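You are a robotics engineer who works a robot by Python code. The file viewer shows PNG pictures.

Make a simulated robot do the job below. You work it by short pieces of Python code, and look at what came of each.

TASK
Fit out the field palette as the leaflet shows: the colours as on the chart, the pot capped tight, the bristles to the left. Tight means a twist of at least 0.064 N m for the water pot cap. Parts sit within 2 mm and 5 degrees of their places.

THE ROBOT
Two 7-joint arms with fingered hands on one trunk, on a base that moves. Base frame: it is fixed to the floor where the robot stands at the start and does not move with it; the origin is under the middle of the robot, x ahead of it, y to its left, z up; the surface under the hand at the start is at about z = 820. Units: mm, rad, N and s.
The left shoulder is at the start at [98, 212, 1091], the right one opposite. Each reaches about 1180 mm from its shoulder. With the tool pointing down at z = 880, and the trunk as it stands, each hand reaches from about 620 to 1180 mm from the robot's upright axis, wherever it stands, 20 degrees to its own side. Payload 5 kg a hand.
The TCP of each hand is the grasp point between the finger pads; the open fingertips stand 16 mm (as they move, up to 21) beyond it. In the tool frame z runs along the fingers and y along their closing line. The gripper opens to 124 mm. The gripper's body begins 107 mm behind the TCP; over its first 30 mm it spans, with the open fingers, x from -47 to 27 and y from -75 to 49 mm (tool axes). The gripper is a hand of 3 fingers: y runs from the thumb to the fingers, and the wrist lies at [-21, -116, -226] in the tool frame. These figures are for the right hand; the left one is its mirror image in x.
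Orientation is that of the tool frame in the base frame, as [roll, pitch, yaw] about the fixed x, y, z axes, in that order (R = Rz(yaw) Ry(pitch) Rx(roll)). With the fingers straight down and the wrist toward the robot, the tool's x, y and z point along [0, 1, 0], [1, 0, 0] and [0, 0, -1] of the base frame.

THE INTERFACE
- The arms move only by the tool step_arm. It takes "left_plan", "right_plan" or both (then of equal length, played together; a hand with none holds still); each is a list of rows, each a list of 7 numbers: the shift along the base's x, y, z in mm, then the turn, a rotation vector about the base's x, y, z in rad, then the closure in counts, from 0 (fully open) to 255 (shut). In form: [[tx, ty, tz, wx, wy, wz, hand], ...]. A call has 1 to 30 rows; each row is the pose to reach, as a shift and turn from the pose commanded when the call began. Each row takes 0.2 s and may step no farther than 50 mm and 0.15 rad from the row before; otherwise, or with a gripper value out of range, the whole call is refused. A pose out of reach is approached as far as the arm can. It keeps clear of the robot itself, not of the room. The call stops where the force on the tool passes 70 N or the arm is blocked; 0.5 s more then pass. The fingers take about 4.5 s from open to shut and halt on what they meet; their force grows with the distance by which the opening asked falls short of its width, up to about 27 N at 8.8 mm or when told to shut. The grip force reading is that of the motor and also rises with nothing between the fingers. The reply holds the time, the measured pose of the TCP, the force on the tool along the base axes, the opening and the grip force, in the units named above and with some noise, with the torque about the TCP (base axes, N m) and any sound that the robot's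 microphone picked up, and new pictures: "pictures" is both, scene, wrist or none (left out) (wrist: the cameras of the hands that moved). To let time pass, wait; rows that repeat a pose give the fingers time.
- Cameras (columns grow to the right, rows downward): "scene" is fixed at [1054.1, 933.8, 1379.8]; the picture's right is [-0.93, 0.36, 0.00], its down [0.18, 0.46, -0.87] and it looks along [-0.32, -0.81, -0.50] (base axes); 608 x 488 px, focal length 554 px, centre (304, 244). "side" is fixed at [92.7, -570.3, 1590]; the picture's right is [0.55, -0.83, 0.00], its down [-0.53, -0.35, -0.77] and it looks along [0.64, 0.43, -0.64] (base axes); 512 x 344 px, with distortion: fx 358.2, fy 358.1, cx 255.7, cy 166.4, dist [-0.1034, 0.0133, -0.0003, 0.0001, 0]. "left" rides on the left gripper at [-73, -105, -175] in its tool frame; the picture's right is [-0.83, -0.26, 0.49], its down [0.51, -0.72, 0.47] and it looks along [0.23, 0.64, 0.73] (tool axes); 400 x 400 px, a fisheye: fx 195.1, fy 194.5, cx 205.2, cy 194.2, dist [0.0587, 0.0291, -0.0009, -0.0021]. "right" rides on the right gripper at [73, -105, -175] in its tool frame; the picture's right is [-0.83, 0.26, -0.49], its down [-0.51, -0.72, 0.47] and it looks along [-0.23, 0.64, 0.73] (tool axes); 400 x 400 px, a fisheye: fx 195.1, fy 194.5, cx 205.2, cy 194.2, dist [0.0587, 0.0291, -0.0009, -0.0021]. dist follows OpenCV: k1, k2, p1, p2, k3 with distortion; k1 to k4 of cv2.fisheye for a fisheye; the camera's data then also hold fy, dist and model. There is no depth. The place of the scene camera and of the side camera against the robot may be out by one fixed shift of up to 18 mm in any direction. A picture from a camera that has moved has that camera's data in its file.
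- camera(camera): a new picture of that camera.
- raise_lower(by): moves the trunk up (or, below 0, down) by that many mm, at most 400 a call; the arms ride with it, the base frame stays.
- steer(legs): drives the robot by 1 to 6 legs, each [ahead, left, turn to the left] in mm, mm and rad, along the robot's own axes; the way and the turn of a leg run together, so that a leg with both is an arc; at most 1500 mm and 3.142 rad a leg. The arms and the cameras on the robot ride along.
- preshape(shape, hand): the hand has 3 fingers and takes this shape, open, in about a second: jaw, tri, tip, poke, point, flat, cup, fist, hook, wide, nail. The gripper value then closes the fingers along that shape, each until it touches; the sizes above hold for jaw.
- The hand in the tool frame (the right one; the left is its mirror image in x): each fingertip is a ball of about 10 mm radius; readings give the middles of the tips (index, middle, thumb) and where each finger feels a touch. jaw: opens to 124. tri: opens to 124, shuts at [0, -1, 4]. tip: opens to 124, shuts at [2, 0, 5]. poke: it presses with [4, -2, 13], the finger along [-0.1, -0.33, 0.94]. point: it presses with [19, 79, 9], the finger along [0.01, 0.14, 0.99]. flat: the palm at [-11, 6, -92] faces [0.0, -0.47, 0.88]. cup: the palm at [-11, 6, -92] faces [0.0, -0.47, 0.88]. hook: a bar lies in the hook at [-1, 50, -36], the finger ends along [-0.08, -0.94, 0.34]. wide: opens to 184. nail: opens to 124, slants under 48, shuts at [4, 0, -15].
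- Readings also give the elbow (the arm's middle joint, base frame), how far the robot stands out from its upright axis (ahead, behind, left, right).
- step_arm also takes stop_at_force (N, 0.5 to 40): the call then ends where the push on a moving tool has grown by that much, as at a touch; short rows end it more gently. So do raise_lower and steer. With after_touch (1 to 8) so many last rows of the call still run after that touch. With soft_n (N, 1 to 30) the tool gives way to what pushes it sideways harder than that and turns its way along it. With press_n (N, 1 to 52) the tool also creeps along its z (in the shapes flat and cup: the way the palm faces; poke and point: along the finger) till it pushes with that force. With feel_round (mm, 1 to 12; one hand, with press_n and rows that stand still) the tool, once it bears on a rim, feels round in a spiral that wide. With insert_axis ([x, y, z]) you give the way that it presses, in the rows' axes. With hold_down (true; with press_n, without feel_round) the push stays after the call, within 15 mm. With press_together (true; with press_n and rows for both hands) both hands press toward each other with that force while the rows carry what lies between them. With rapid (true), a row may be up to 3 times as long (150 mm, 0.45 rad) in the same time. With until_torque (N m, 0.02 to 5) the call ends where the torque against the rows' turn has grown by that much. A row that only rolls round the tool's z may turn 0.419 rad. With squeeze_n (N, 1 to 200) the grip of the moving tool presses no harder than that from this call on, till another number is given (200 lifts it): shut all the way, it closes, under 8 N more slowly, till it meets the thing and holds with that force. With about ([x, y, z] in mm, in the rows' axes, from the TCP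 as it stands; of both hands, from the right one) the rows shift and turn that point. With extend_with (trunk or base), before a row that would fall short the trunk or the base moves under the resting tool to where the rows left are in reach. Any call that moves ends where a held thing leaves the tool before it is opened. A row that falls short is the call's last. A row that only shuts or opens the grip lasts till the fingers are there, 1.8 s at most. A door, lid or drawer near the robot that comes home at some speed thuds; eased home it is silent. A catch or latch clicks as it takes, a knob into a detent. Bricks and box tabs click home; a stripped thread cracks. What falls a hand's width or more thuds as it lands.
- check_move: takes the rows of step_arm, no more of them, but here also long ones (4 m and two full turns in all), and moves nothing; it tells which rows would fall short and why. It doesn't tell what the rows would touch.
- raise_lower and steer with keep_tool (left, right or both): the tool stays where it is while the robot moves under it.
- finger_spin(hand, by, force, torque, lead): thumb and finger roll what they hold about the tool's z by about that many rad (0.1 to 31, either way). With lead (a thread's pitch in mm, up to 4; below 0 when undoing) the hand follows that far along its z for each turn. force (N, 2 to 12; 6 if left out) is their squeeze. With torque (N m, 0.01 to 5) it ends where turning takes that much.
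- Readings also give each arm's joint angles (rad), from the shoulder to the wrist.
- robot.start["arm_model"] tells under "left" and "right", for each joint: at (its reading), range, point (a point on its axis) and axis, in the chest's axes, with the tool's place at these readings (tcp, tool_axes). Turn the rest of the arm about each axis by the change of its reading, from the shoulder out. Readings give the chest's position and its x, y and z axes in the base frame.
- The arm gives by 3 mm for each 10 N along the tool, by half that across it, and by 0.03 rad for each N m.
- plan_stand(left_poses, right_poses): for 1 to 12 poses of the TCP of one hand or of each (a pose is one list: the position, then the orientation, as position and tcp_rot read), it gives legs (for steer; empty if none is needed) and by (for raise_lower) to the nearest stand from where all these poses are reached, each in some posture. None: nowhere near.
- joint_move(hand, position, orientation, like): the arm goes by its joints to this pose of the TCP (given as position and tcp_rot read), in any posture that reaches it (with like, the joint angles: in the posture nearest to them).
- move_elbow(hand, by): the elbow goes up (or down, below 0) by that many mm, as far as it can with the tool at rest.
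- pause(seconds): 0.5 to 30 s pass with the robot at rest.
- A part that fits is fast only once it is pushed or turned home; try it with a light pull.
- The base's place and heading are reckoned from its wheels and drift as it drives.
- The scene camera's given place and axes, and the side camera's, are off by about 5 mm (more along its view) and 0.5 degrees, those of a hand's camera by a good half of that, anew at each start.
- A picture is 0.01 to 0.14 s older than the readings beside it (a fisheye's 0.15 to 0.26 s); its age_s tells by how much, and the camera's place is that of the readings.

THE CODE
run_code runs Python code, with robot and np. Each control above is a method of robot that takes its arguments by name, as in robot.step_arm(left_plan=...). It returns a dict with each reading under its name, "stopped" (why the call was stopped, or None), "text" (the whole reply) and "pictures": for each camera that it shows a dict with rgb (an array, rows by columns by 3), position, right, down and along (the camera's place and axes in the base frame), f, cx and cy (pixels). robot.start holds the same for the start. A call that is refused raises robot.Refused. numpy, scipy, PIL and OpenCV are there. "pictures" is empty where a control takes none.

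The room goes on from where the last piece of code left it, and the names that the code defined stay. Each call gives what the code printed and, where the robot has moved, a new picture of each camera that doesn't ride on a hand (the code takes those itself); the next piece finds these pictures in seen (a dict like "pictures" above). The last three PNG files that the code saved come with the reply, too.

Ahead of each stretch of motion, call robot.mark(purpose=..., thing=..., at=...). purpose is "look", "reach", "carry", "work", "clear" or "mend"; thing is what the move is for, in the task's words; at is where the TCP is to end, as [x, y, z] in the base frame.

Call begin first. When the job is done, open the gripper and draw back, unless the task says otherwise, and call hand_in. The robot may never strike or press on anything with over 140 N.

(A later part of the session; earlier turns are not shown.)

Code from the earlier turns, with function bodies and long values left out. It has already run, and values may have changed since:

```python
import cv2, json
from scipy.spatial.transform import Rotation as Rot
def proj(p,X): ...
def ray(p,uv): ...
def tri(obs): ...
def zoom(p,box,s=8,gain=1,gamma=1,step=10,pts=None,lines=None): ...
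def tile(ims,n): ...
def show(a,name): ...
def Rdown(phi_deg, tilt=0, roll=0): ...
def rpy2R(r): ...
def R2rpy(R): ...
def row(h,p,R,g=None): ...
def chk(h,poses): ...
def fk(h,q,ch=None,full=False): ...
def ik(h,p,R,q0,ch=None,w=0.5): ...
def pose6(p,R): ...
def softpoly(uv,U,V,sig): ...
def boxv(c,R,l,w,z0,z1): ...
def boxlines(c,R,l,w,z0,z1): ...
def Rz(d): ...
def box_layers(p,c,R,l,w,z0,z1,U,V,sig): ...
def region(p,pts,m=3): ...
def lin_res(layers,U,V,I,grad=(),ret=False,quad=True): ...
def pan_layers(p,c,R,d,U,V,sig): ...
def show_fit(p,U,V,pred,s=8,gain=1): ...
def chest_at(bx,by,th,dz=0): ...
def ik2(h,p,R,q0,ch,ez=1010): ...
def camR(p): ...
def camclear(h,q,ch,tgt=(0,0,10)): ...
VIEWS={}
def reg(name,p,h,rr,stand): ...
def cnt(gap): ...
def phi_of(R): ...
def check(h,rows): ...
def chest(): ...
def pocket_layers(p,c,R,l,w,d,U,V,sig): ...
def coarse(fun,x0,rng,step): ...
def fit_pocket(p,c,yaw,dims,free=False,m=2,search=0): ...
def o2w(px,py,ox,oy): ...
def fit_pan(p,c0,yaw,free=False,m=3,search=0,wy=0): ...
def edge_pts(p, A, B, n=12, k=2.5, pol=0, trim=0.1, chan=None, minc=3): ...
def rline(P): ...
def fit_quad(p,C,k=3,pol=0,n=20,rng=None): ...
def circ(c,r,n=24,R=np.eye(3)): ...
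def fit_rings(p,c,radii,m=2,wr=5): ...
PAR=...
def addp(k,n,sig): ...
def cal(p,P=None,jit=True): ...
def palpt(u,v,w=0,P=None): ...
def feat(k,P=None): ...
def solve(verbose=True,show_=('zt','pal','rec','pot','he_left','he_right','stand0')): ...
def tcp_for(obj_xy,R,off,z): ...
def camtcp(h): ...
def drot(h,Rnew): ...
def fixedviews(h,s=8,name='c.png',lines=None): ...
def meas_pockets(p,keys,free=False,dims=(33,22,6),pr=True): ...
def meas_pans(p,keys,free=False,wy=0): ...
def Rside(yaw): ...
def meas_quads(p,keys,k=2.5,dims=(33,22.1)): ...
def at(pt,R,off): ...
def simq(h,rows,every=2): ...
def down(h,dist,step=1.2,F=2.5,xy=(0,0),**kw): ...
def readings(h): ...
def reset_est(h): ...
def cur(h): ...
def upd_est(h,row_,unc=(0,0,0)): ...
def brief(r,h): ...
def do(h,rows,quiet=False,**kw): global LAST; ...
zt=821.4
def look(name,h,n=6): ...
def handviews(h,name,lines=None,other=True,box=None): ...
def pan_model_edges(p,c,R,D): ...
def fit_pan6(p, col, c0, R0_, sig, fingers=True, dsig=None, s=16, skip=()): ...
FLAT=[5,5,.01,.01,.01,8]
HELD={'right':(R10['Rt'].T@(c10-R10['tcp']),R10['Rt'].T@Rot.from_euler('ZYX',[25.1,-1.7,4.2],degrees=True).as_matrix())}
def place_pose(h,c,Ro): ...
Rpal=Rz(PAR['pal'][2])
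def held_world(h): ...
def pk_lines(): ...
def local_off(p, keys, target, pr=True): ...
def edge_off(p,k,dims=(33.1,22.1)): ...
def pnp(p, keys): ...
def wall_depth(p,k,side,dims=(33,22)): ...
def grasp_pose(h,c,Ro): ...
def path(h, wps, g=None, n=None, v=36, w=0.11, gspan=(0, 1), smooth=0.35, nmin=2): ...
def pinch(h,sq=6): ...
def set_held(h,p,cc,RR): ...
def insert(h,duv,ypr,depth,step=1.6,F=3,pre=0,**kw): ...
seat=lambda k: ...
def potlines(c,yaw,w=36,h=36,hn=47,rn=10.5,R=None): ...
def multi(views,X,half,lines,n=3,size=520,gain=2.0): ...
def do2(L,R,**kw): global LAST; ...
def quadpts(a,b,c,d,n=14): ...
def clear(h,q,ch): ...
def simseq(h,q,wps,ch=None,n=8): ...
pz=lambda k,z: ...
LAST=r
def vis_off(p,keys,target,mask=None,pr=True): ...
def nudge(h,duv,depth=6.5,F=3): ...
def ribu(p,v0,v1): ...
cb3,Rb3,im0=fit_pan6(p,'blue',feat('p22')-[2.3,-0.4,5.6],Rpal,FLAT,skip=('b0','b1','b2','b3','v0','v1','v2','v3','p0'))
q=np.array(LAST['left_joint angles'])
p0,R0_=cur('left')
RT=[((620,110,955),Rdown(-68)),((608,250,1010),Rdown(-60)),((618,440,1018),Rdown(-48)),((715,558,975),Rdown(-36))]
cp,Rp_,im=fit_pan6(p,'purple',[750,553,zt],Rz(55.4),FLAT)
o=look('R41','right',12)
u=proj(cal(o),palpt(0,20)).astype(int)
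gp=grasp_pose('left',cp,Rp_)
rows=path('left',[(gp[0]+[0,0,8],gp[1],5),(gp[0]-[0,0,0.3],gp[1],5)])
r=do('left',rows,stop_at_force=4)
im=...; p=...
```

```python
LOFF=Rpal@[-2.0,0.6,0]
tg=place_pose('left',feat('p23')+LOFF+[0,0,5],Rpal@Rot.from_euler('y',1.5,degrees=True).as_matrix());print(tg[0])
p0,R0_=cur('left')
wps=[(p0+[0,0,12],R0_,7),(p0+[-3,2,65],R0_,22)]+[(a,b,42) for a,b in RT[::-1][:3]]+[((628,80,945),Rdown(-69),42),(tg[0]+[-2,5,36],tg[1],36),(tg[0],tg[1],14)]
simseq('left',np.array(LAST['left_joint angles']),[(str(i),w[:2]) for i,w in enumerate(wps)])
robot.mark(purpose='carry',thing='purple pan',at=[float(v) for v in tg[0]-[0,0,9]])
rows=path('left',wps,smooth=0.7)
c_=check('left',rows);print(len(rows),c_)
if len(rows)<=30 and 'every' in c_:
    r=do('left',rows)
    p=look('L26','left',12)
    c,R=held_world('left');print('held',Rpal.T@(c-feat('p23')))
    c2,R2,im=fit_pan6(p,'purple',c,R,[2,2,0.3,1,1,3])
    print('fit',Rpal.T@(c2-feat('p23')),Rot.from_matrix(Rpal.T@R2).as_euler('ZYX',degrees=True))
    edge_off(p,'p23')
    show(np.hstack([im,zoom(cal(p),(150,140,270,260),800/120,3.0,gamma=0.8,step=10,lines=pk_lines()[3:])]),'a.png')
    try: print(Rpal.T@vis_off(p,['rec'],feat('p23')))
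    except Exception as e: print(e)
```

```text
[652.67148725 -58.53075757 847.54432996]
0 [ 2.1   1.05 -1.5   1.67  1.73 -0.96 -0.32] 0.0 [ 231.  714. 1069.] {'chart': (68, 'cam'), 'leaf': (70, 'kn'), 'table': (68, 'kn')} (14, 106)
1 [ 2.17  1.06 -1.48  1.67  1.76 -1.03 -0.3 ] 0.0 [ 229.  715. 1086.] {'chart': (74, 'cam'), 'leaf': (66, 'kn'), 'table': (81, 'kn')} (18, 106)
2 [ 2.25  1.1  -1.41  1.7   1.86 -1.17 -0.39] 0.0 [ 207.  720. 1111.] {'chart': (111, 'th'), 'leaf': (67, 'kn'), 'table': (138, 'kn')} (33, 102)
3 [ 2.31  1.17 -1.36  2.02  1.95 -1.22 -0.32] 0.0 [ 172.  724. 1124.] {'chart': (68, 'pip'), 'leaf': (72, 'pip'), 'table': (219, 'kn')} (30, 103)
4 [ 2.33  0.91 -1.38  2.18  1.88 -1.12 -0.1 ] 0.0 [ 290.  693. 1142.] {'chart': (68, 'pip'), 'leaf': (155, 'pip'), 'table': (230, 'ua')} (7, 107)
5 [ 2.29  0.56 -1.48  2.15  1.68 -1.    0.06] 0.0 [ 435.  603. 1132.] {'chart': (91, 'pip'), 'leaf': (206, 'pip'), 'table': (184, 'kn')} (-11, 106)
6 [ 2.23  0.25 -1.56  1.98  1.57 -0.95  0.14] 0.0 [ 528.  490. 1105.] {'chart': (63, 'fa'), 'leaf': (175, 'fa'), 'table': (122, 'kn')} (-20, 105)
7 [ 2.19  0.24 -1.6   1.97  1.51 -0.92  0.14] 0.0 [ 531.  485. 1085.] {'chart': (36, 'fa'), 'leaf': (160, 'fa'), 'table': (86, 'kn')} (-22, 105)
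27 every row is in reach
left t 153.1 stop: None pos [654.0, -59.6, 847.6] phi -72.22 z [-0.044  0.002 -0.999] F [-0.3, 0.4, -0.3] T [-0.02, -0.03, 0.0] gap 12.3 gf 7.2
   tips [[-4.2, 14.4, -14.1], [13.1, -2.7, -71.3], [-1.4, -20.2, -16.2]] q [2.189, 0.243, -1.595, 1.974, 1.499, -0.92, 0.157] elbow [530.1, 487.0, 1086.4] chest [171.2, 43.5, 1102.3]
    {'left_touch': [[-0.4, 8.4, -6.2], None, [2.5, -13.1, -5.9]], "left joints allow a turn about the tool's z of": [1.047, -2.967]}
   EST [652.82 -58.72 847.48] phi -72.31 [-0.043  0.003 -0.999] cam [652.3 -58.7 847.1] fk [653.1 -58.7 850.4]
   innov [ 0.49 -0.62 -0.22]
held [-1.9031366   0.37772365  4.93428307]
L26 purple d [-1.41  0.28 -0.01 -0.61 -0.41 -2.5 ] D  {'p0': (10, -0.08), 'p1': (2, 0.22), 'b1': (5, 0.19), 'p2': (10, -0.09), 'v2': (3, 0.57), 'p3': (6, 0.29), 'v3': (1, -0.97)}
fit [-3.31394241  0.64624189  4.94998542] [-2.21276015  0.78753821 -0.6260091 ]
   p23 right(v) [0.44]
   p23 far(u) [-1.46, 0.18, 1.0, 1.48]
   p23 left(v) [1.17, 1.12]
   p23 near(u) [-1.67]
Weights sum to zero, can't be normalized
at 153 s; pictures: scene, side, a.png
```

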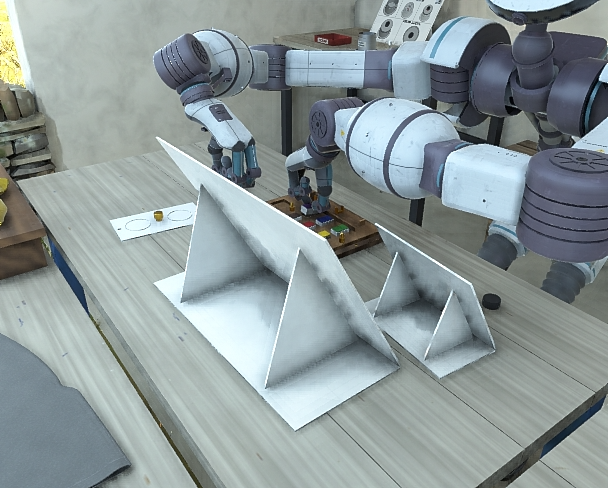

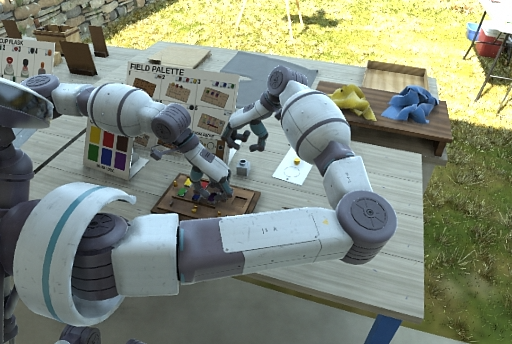

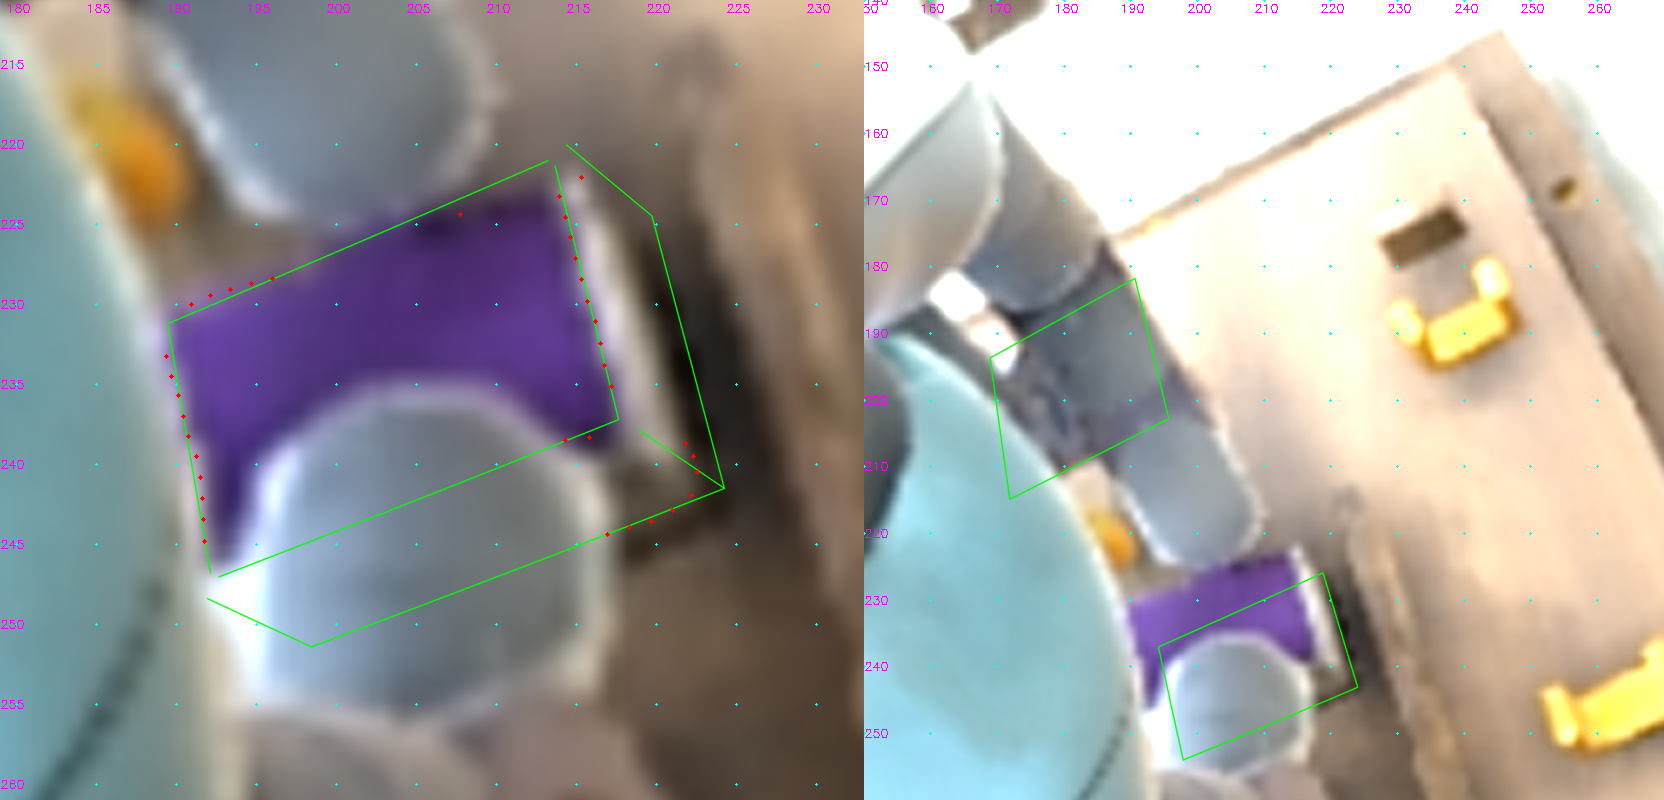

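```python
p=VIEWS['L26'];c,R=held_world('left');ims=[]
for th in(-9,-13):
    dR=Rot.from_euler('y',th,degrees=True).as_matrix();piv=np.array([0,0,9.5])
    c0=c+R@(piv-dR@piv)
    c2,R2,im=fit_pan6(p,'purple',c0,R@dR,[1.5,1.5,0.5,1,6,3]);ims.append(im)
    print('fit',Rpal.T@(c2-feat('p23')),Rot.from_matrix(Rpal.T@R2).as_euler('ZYX',degrees=True))
show(np.hstack(ims),'a.png')
bl=boxlines(c2,R2,31.7,20.9,0,13.8)
o=look('tmp_o','right',12);s_=look('tmp','scene',6);d_=look('tmp2','side',6)
show(np.vstack([multi([o,s_,d_],c2,40,l) for l in(None,bl)]),'b.png')
im=np.full((500,1000,3),255,np.uint8)
for n,vv,col in (('L21',0,(255,0,0)),('L23',0,(0,160,0)),('L18',50,(0,0,255)),('L26',-48,(0,0,0))):
    us,pr=ribu(VIEWS[n],vv-8,vv+8)
    cv2.polylines(im,[np.c_[(us+60)*40,500-pr*4].astype(np.int32)],False,col,1,cv2.LINE_AA)
for u in range(-60,-35,2): cv2.putText(im,str(u),((u+60)*40,495),0,0.4,(0,0,0));cv2.line(im,((u+60)*40,0),((u+60)*40,480),(220,220,220))
show(im,'c.png')
```

```text
L26 purple d [ 0.05  0.04 -0.62 -0.16 -0.84 -0.45] D  {'p0': (7, -0.93), 'p1': (2, -0.08), 'b1': (3, -0.16), 'p2': (10, -0.13), 'b2': (11, -0.03), 'v2': (1, 0.94), 'p3': (10, -0.12), 'v3': (4, 0.06)}
fit [-0.27922551  0.43069967  4.41751858] [-0.16751946 -8.62866236 -0.06583336]
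L26 purple d [-0.64  0.04 -0.62 -0.17  3.09 -0.43] D  {'p0': (7, -0.93), 'p1': (2, -0.08), 'b1': (3, -0.17), 'p2': (10, -0.13), 'b2': (11, -0.02), 'v2': (1, 0.94), 'p3': (10, -0.12), 'v3': (4, 0.06)}
fit [-0.26149328  0.42310796  4.3993978 ] [-0.15322878 -8.70127287 -0.06065557]
at 153 s; pictures: a.png, b.png, c.png
```

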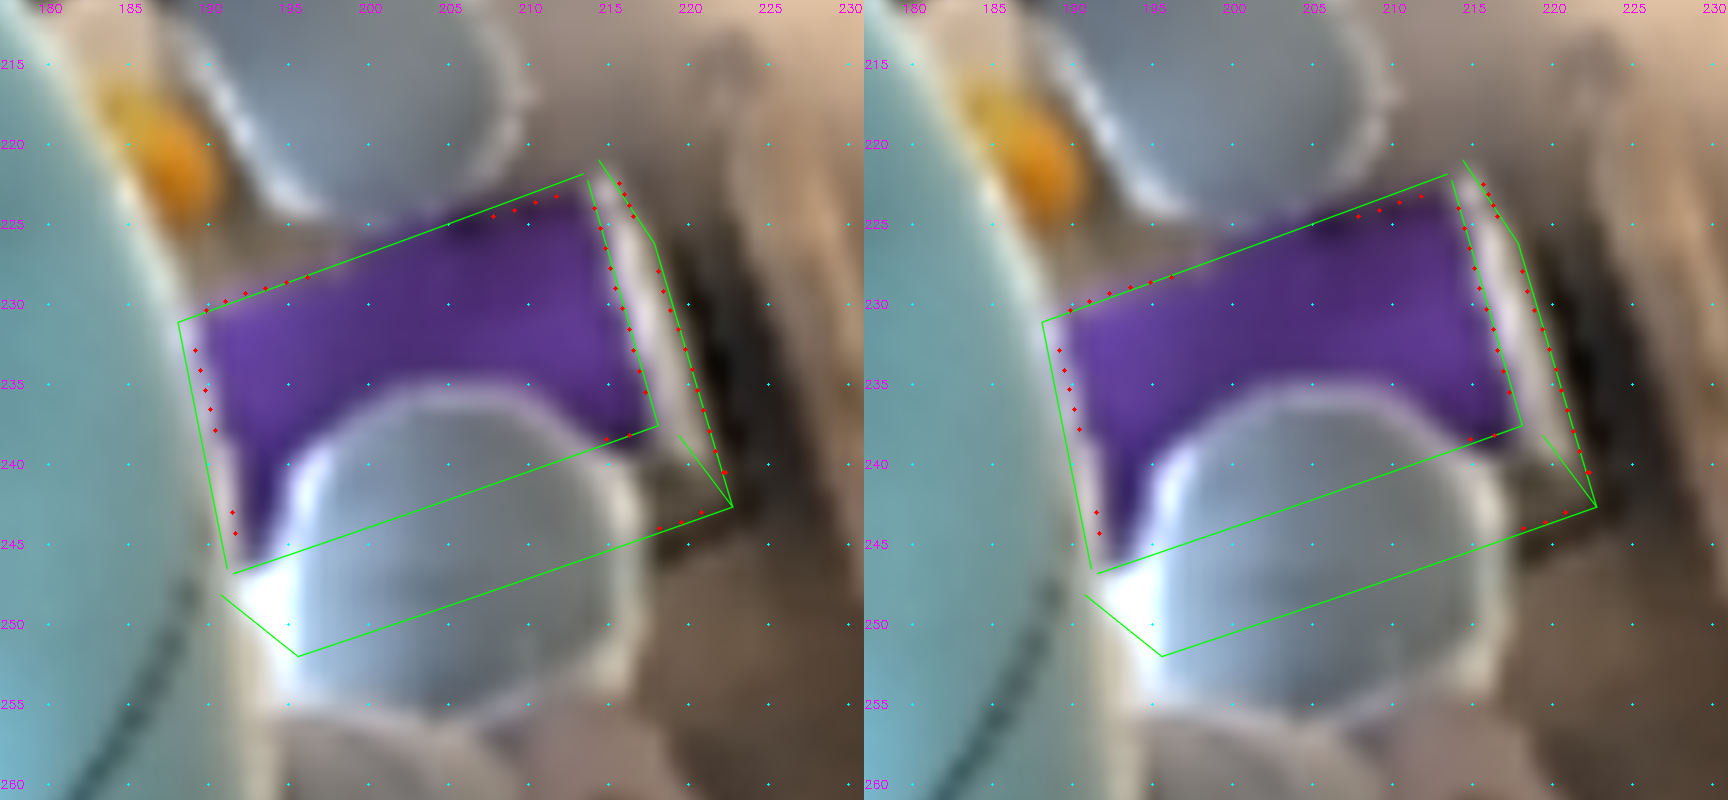

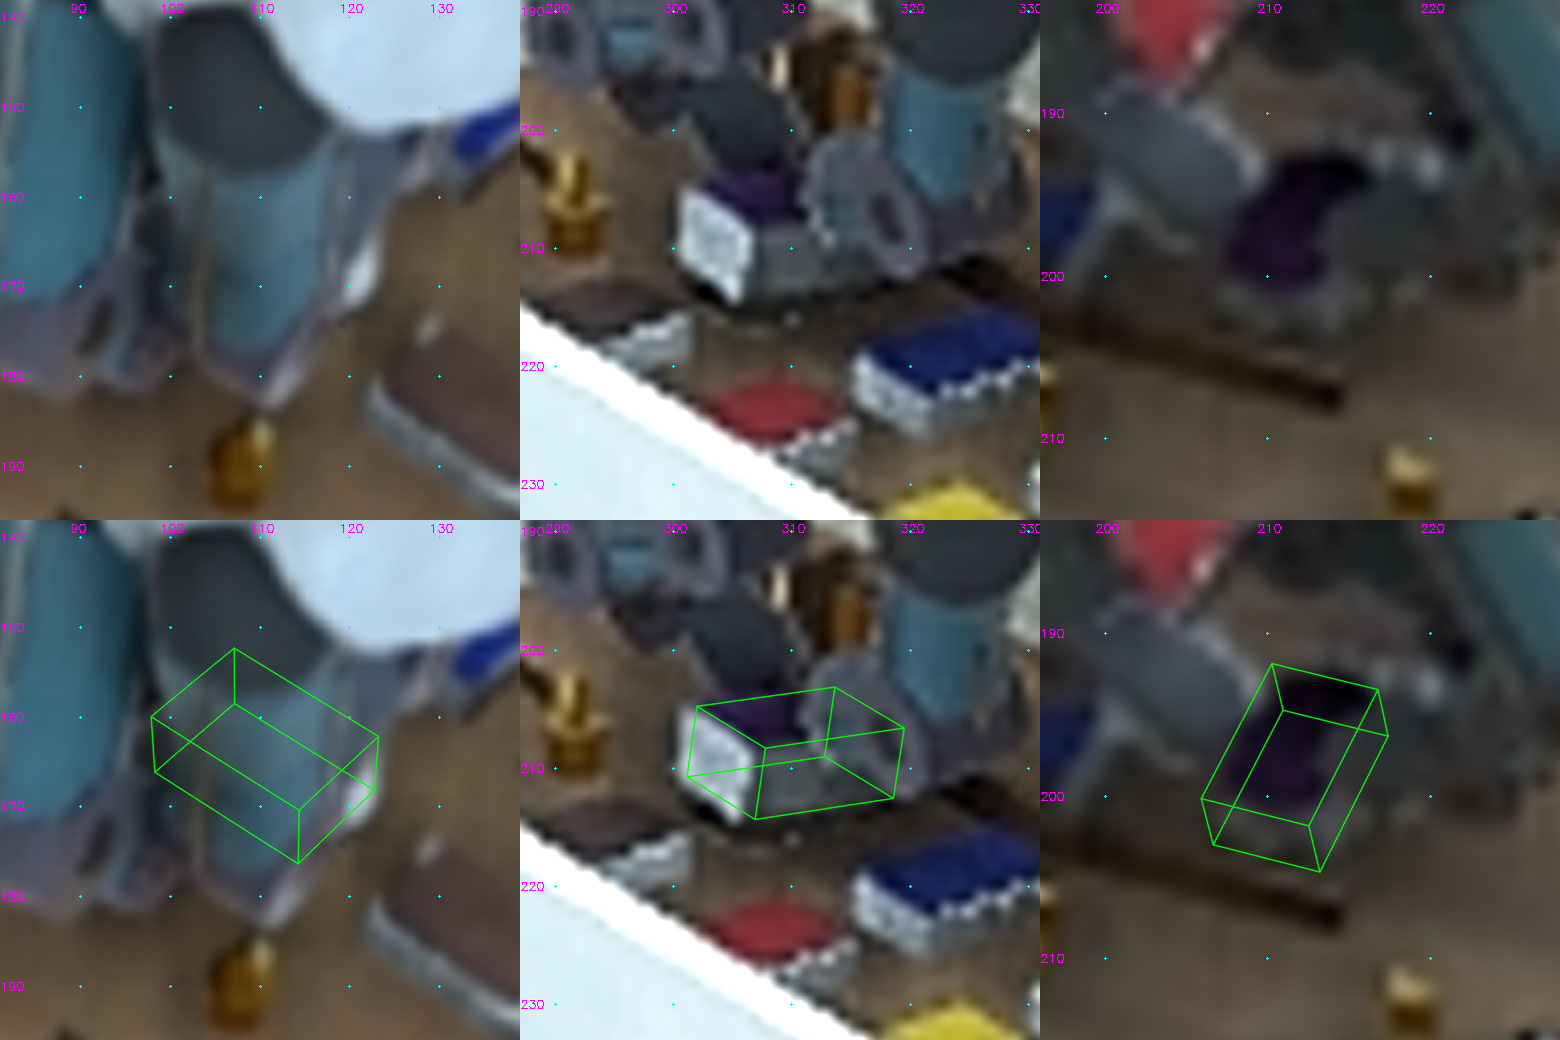

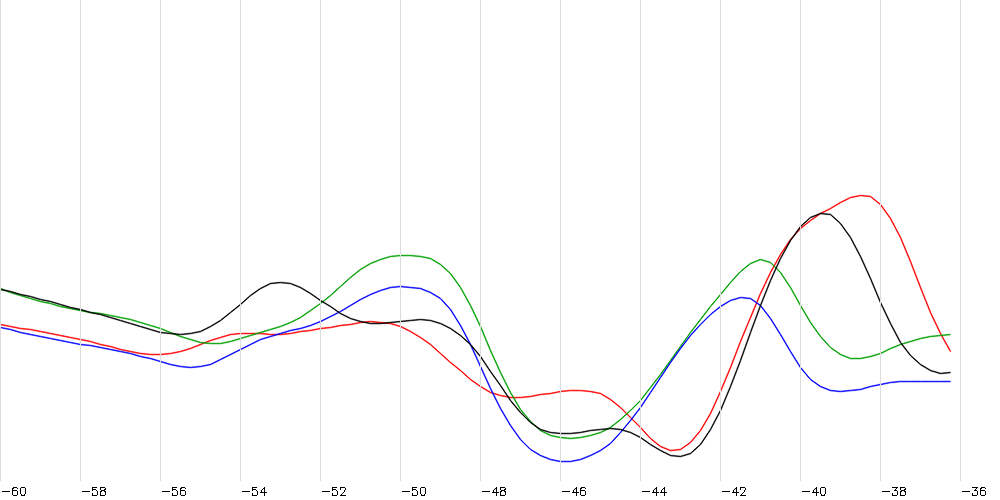

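```python
set_held('left',VIEWS['L26'],c2,R2)
r=insert('left',(-1.05,0.75),(0,3.5,0),8.6,step=1.5,F=2.5,pre=1)
print(held_world('left')[0]-feat('p23'))
p=handviews('left','L27',lines=seat('p23'),other=False)
fixedviews('left',9,lines=seat('p23'))
```

```text
left t 155.0 stop: None pos [651.4, -56.8, 839.0] phi -72.32 z [-0.105 -0.009 -0.994] F [1.5, -1.4, -0.2] T [-0.01, -0.02, 0.03] gap 12.2 gf 7.2
   tips [[-4.2, 14.4, -14.1], [13.1, -2.7, -71.3], [-1.4, -20.2, -16.2]] q [2.166, 0.244, -1.597, 1.944, 1.564, -0.922, 0.117] elbow [530.4, 486.9, 1074.7] chest [171.2, 43.5, 1103.0]
    {'left_touch': [[-0.4, 8.0, -5.3], None, [3.8, -11.6, -6.0]], "left joints allow a turn about the tool's z of": [0.873, -2.793]}
   EST [651.45 -57.96 839.  ] phi -72.34 [-0.104 -0.011 -0.995] cam [649.3 -57.6 839.2] fk [651.3 -57.1 840.3]
   innov [-1.46  1.    0.11]
[-1.93440922  1.06200998 -4.16915241]
at 155 s; pictures: scene, side, a.png, c.png
```

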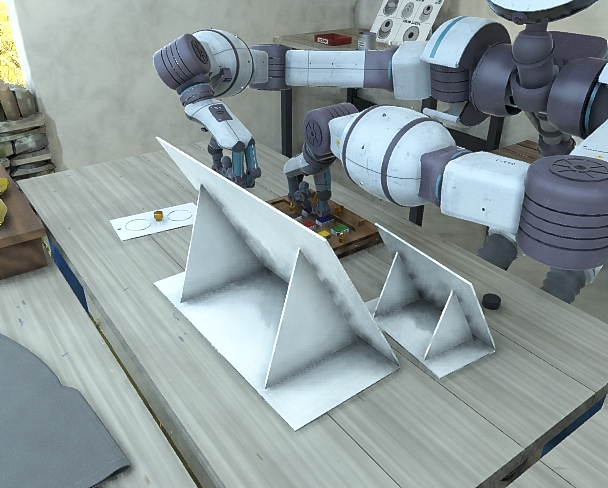

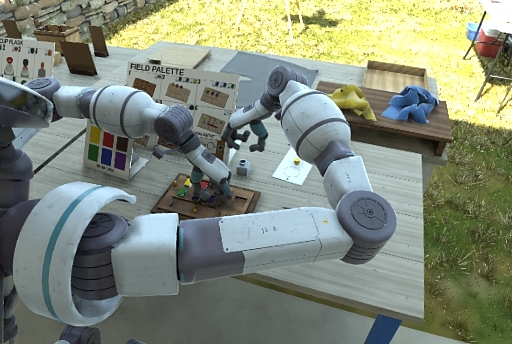

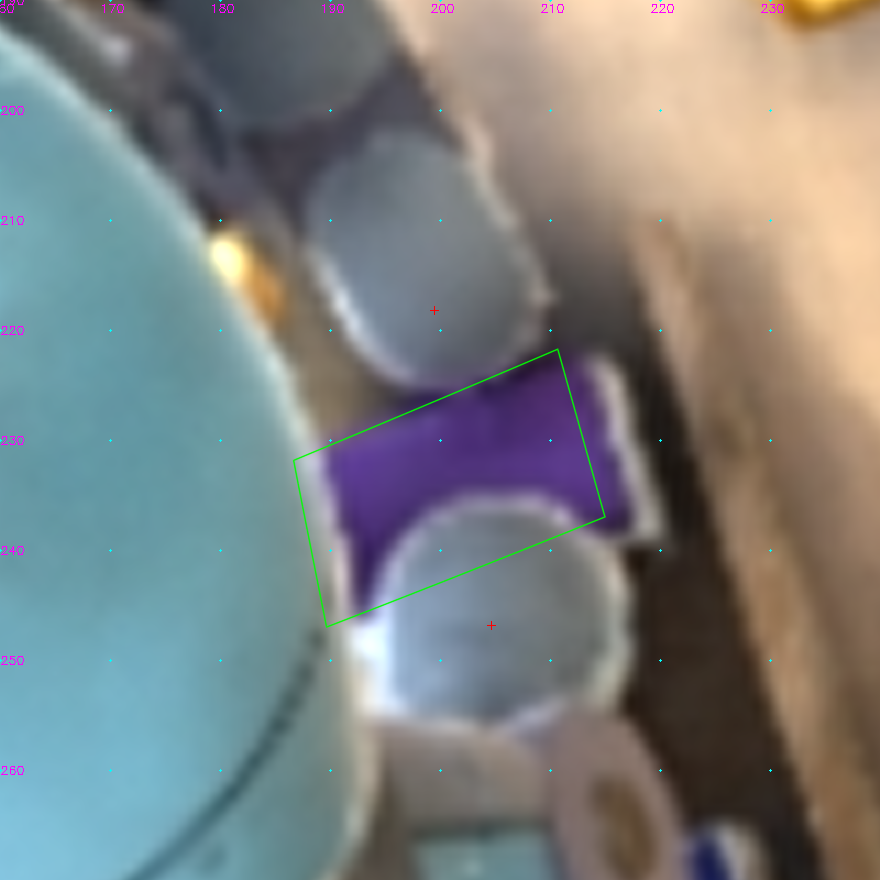

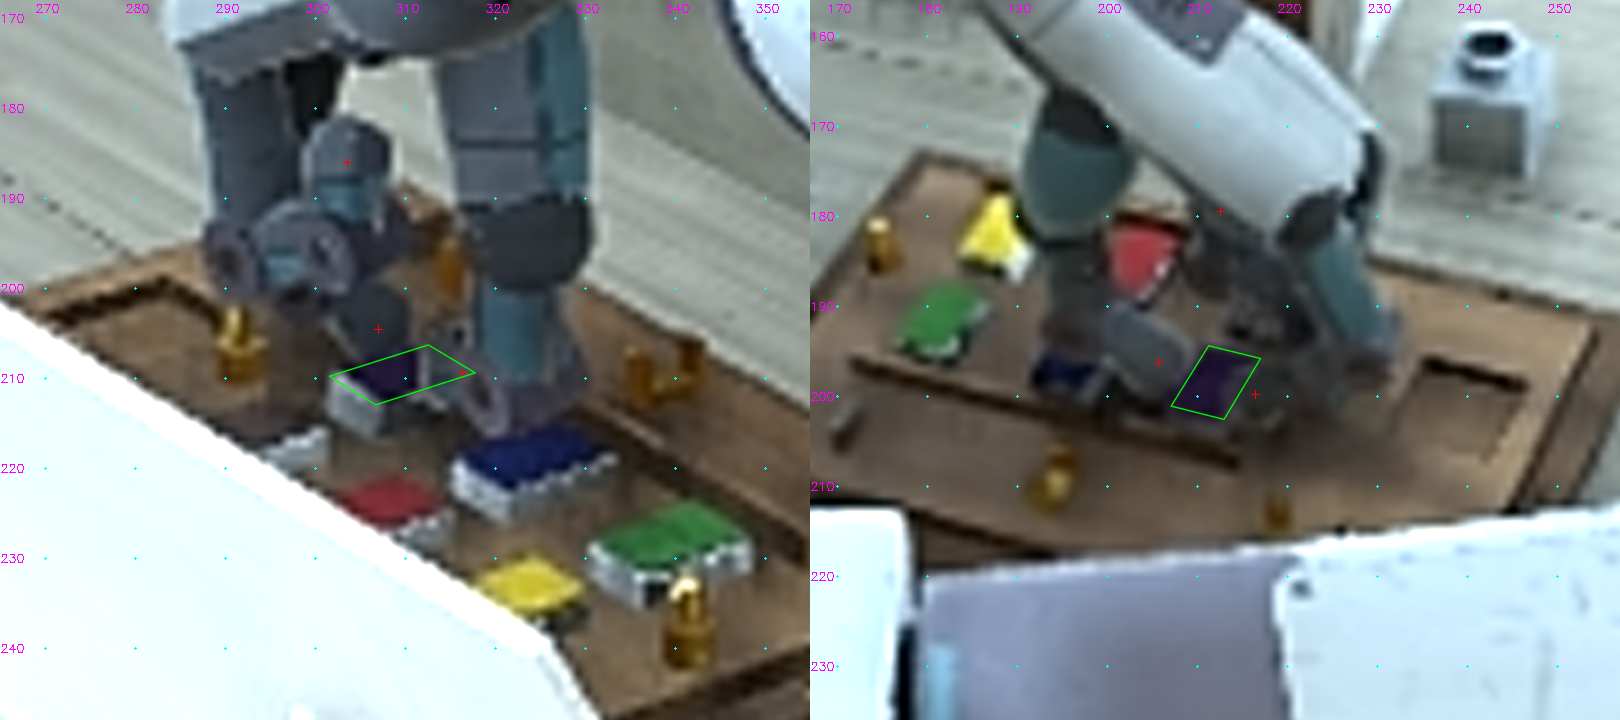

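```python
robot.mark(purpose='clear',thing='purple pan',at=[651,-58,842])
r=do('left',[[0.3,0,0.6,0,0,0,cnt(27)],[0.3,0,2.5,0,0,0,cnt(27)]])
p=look('L28','left',10)
c3,R3,im0=fit_pan6(p,'purple',feat('p23')-[1.6,-0.4,5.6],Rpal,FLAT,skip=('b0','b1','b2','b3','v0','v1','v2','v3','p0'))
print('purple in left frame',Rpal.T@(c3-feat('p23')),Rot.from_matrix(R3).as_euler('ZYX',degrees=True))
show(im0,'a.png')
def cyl(c,r,z0,z1,R=np.eye(3)):
    c=np.array(c,float);f=lambda z:np.r_[circ(c+R@[0,0,z],r,24,R),circ(c+R@[0,0,z],r,24,R)[:1]]
    return [f(z0),f(z1)]
print([k for k in VIEWS]);print({k:v for k,v in PAR.items() if not k.startswith('j_')})
cc=np.array([482,334,zt])
vs=[VIEWS[k] for k in('scP','L0','L2','L19','L24','sd1')]
show(multi(vs,cc,32,cyl(cc,15,0,14)),'b.png')
```

```text
left t 156.5 stop: None pos [652.2, -58.4, 841.5] phi -72.32 z [-0.104 -0.009 -0.995] F [0.0, 0.5, -0.4] T [0.02, -0.01, -0.02] gap 28.1 gf 0.0
   tips [[-4.0, 23.3, -14.9], [13.6, -4.8, -57.7], [-2.4, -25.5, -16.4]] q [2.168, 0.244, -1.593, 1.944, 1.567, -0.923, 0.117] elbow [530.4, 486.2, 1075.5] chest [171.0, 43.5, 1103.1]
    {"left joints allow a turn about the tool's z of": [0.873, -2.793]}
   EST [651.8  -58.12 841.34] phi -72.36 [-0.104 -0.011 -0.994] cam [651.8 -59.1 840. ] fk [651.7 -57.7 843.3]
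   innov [ 0.22 -0.77 -0.74]
L28 purple d [ 0.45 -0.83 -0.    0.   -0.   -0.4 ] D  {'p1': (5, -0.22), 'p2': (10, -0.0), 'p3': (17, -0.05)}
purple in left frame [-0.99735753 -0.04095178 -5.60003774] [14.09278765 -0.00000073  0.00005919]
['L0', 'R0', 'sc', 'sd', 'L2', 'R2', 'sc2', 'sd2', 'tmp', 'tmp2', 'R3', 'sd3', 'L3', 'R4', 'L4', 'R5', 'R6', 'L6', 'R7', 'tmp_o', 'R8', 'R9', 'R10', 'R11', 'R12', 'R13', 'R14', 'R15', 'R16', 'R17', 'R18', 'R19', 'R20', 'R21', 'R22', 'R23', 'R24', 'R25', 'R26', 'R27', 'R28', 'R29', 'R30', 'R31', 'L10', 'L11', 'L12', 'R32', 'L13', 'L14', 'L15', 'L16', 'L17', 'L18', 'L19', 'R40', 'L20', 'L21', 'L22', 'L23', 'L24', 'R41', 'L25', 'scP', 'L26', 'L27', 'L28']
{'zt': array([821.49567384]), 'pal': array([663.77086958,  -1.47413602,  14.49525385,  50.08651468,  46.18044981, 839.79634076]), 'rec': array([ 695.19604514, -122.52243349]), 'pot': array([826.61505051, -44.3393342 , 868.48438331]), 'plt': array([3.00387541]), 'yellow': array([969.04461423, -29.36443566]), 'red': array([1030.4081076,  -17.3732156]), 'brown': array([ 610.0973421 , -381.59931789]), 'green': array([491.23469879,  14.41521355]), 'blue': array([466.82191425, 258.75930313]), 'purple': array([751.12913983, 552.22633235]), 'pl0': array([1044.08093432, -108.19990312]), 'pl1': array([ 858.26935666, -134.72894815]), 'pl2': array([ 872.51890317, -235.16076326]), 'pl3': array([1058.40970853, -208.86196855]), 'he_left': array([-2.58599227, -2.28448809,  0.76872677, -0.00318667, -0.00219312,  0.00017664]), 'he_right': array([ 0.81091584, -0.16272483,  0.14015648, -0.00759197, -0.00049291, -0.00120143]), 'he_scene': array([-10.77378269,   2.93558621,   1.88557159,   0.00112129,   0.0087982 ,  -0.00408926]), 'he_side': array([ 6.07273309, -2.04326899,  7.30115735,  0.00009982,  0.00377245,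  0.00575662]), 'stand0': array([ 0.43012678, -0.20557792, -0.00213667])}
Traceback (most recent call last):
  File "code97", line 13, in <module>
    vs=[VIEWS[k] for k in('scP','L0','L2','L19','L24','sd1')]
        ~~~~~^^^
KeyError: 'sd1'
at 157 s; pictures: scene, side, a.png
```

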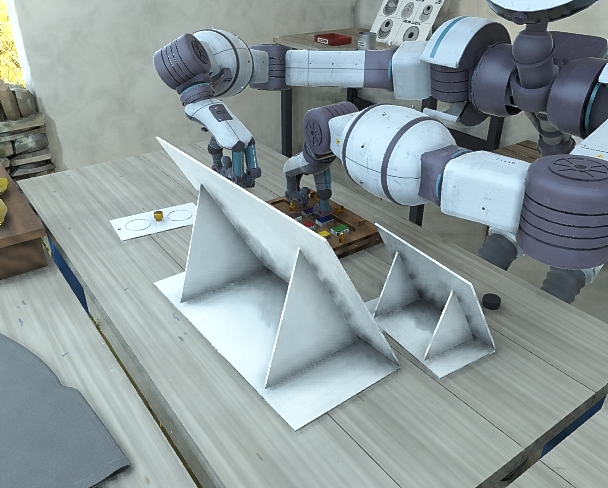

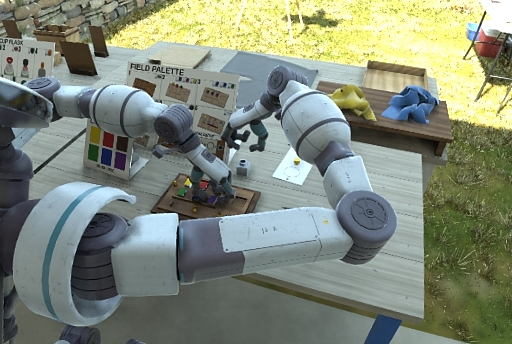

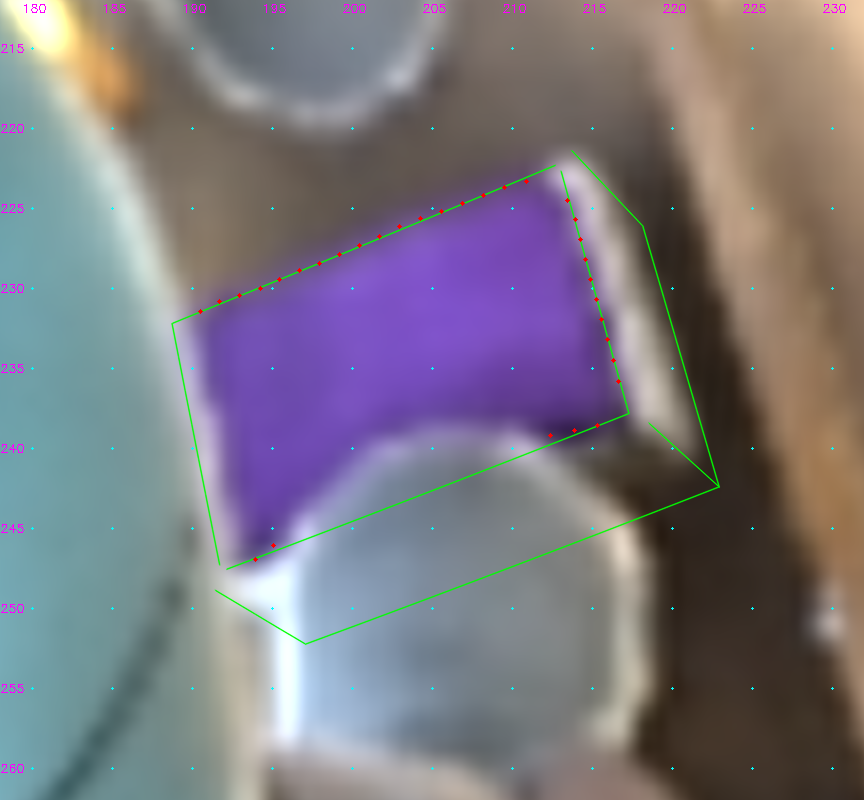

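```python
vs=[VIEWS[k] for k in('scP','L0','L2','L3','L19','L20')]
show(multi(vs,cc,32,cyl(cc,15,0,14)),'b.png')
o=look('R42','right',12)
pc=np.array([826.6,-44.3,zt])
vs=[VIEWS[k] for k in('R42','R0','R2','R3','sd2','L0')]
show(multi(vs,pc+[0,0,22],42,potlines(pc,20.5)),'a.png')
q=np.array(LAST['left_joint angles'])
PT=np.array([695.2,-122.5,872])
q1=simseq('left',q,[('up',((650,-55,880),Rdown(-72))),('mid',((560,150,900),Rdown(-70))),('over',((482,334,880),Rdown(-66))),('cap',((482,334,823),Rdown(-66))),('up',((482,334,890),Rdown(-66))),('m1',((580,130,930),Rdown(-40))),('m2',((670,-50,935),Rdown(20))),('over',(PT+[0,0,30],Rdown(75))),('on',(PT,Rdown(75)))]+[(str(a),(PT,Rdown(a))) for a in (45,15,-15,-45,-75,-105,-120)])
```

```text
up [ 2.23  0.26 -1.57  2.01  1.49 -0.93  0.19] 0.0 [ 527.  492. 1107.] {'chart': (32, 'fa'), 'leaf': (154, 'fa'), 'table': (85, 'kn')} (-25, 104)
mid [ 2.24  0.78 -1.52  2.33  1.65 -0.96 -0.02] 0.0 [ 350.  666. 1108.] {'chart': (71, 'fa'), 'leaf': (187, 'fa'), 'table': (121, 'kn')} (-7, 107)
over [ 2.18  1.3  -1.51  2.42  1.87 -1.01 -0.46] 0.0 [ 112.  729. 1090.] {'chart': (94, 'pip'), 'leaf': (227, 'pip'), 'table': (119, 'kn')} (26, 104)
cap [ 2.09  1.3  -1.58  2.41  1.76 -0.93 -0.49] 0.0 [ 112.  729. 1074.] {'chart': (74, 'pip'), 'leaf': (215, 'kn'), 'table': (62, 'kn')} (22, 105)
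up [ 2.19  1.3  -1.5   2.41  1.89 -1.02 -0.45] 0.0 [ 112.  729. 1093.] {'chart': (78, 'pip'), 'leaf': (218, 'kn'), 'table': (70, 'kn')} (27, 103)
m1 [ 2.31  0.7  -1.5   2.41  1.3  -1.11  0.76] 0.0 [ 380.  646. 1136.] {'chart': (89, 'pip'), 'leaf': (206, 'pip'), 'table': (134, 'kn')} (-65, 85)
m2 [ 2.39 -0.   -1.55  2.03  1.17 -1.79  1.99] 0.0 [ 568.  373. 1183.] {'chart': (143, 'kn'), 'leaf': (158, 'pip'), 'table': (170, 'kn')} (-82, 68)
over [ 2.45 -0.36 -1.67  1.52  1.6  -2.01  2.78] 0.0 [ 579.  204. 1195.] {'chart': (143, 'elbow'), 'leaf': (156, 'pip'), 'table': (141, 'kn')} (-28, 103)
on [ 2.41 -0.36 -1.71  1.53  1.58 -1.98  2.79] 0.0 [ 582.  202. 1179.] {'chart': (167, 'elbow'), 'leaf': (155, 'pip'), 'table': (111, 'kn')} (-29, 103)
45 [ 2.46 -0.28 -1.73  1.72  1.36 -1.79  2.4 ] 0.0 [ 579.  240. 1205.] {'chart': (169, 'elbow'), 'leaf': (148, 'pip'), 'table': (111, 'kn')} (-67, 83)
15 [ 2.49 -0.16 -1.75  1.88  1.18 -1.53  2.01] 0.0 [ 574.  295. 1218.] {'chart': (187, 'elbow'), 'leaf': (148, 'pip'), 'table': (111, 'kn')} (-96, 47)
-15 [ 2.47 -0.04 -1.76  1.96  1.08 -1.21  1.56] 0.0 [ 565.  355. 1213.] {'chart': (154, 'fa'), 'leaf': (159, 'pip'), 'table': (111, 'kn')} (-104, 25)
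-45 [ 2.44  0.06 -1.76  1.93  1.21 -0.87  0.95] 0.0 [ 556.  399. 1200.] {'chart': (120, 'fa'), 'leaf': (181, 'pip'), 'table': (111, 'kn')} (-79, 72)
-75 [ 2.34  0.09 -1.69  1.81  1.64 -0.79  0.07] 0.0 [ 559.  416. 1153.] {'chart': (84, 'fa'), 'leaf': (170, 'fa'), 'table': (111, 'kn')} (-22, 105)
-105 [ 2.19  0.03 -1.55  1.62  1.95 -1.07 -0.68] 0.0 [ 572.  391. 1088.] {'chart': (60, 'fa'), 'leaf': (125, 'fa'), 'table': (111, 'kn')} (44, 98)
-120 [ 2.15 -0.03 -1.51  1.52  2.04 -1.24 -0.97] 0.0 [ 578.  365. 1072.] {'chart': (53, 'fa0'), 'leaf': (110, 'fa'), 'table': (111, 'kn')} (69, 81)
at 157 s; pictures: b.png, a.png
```

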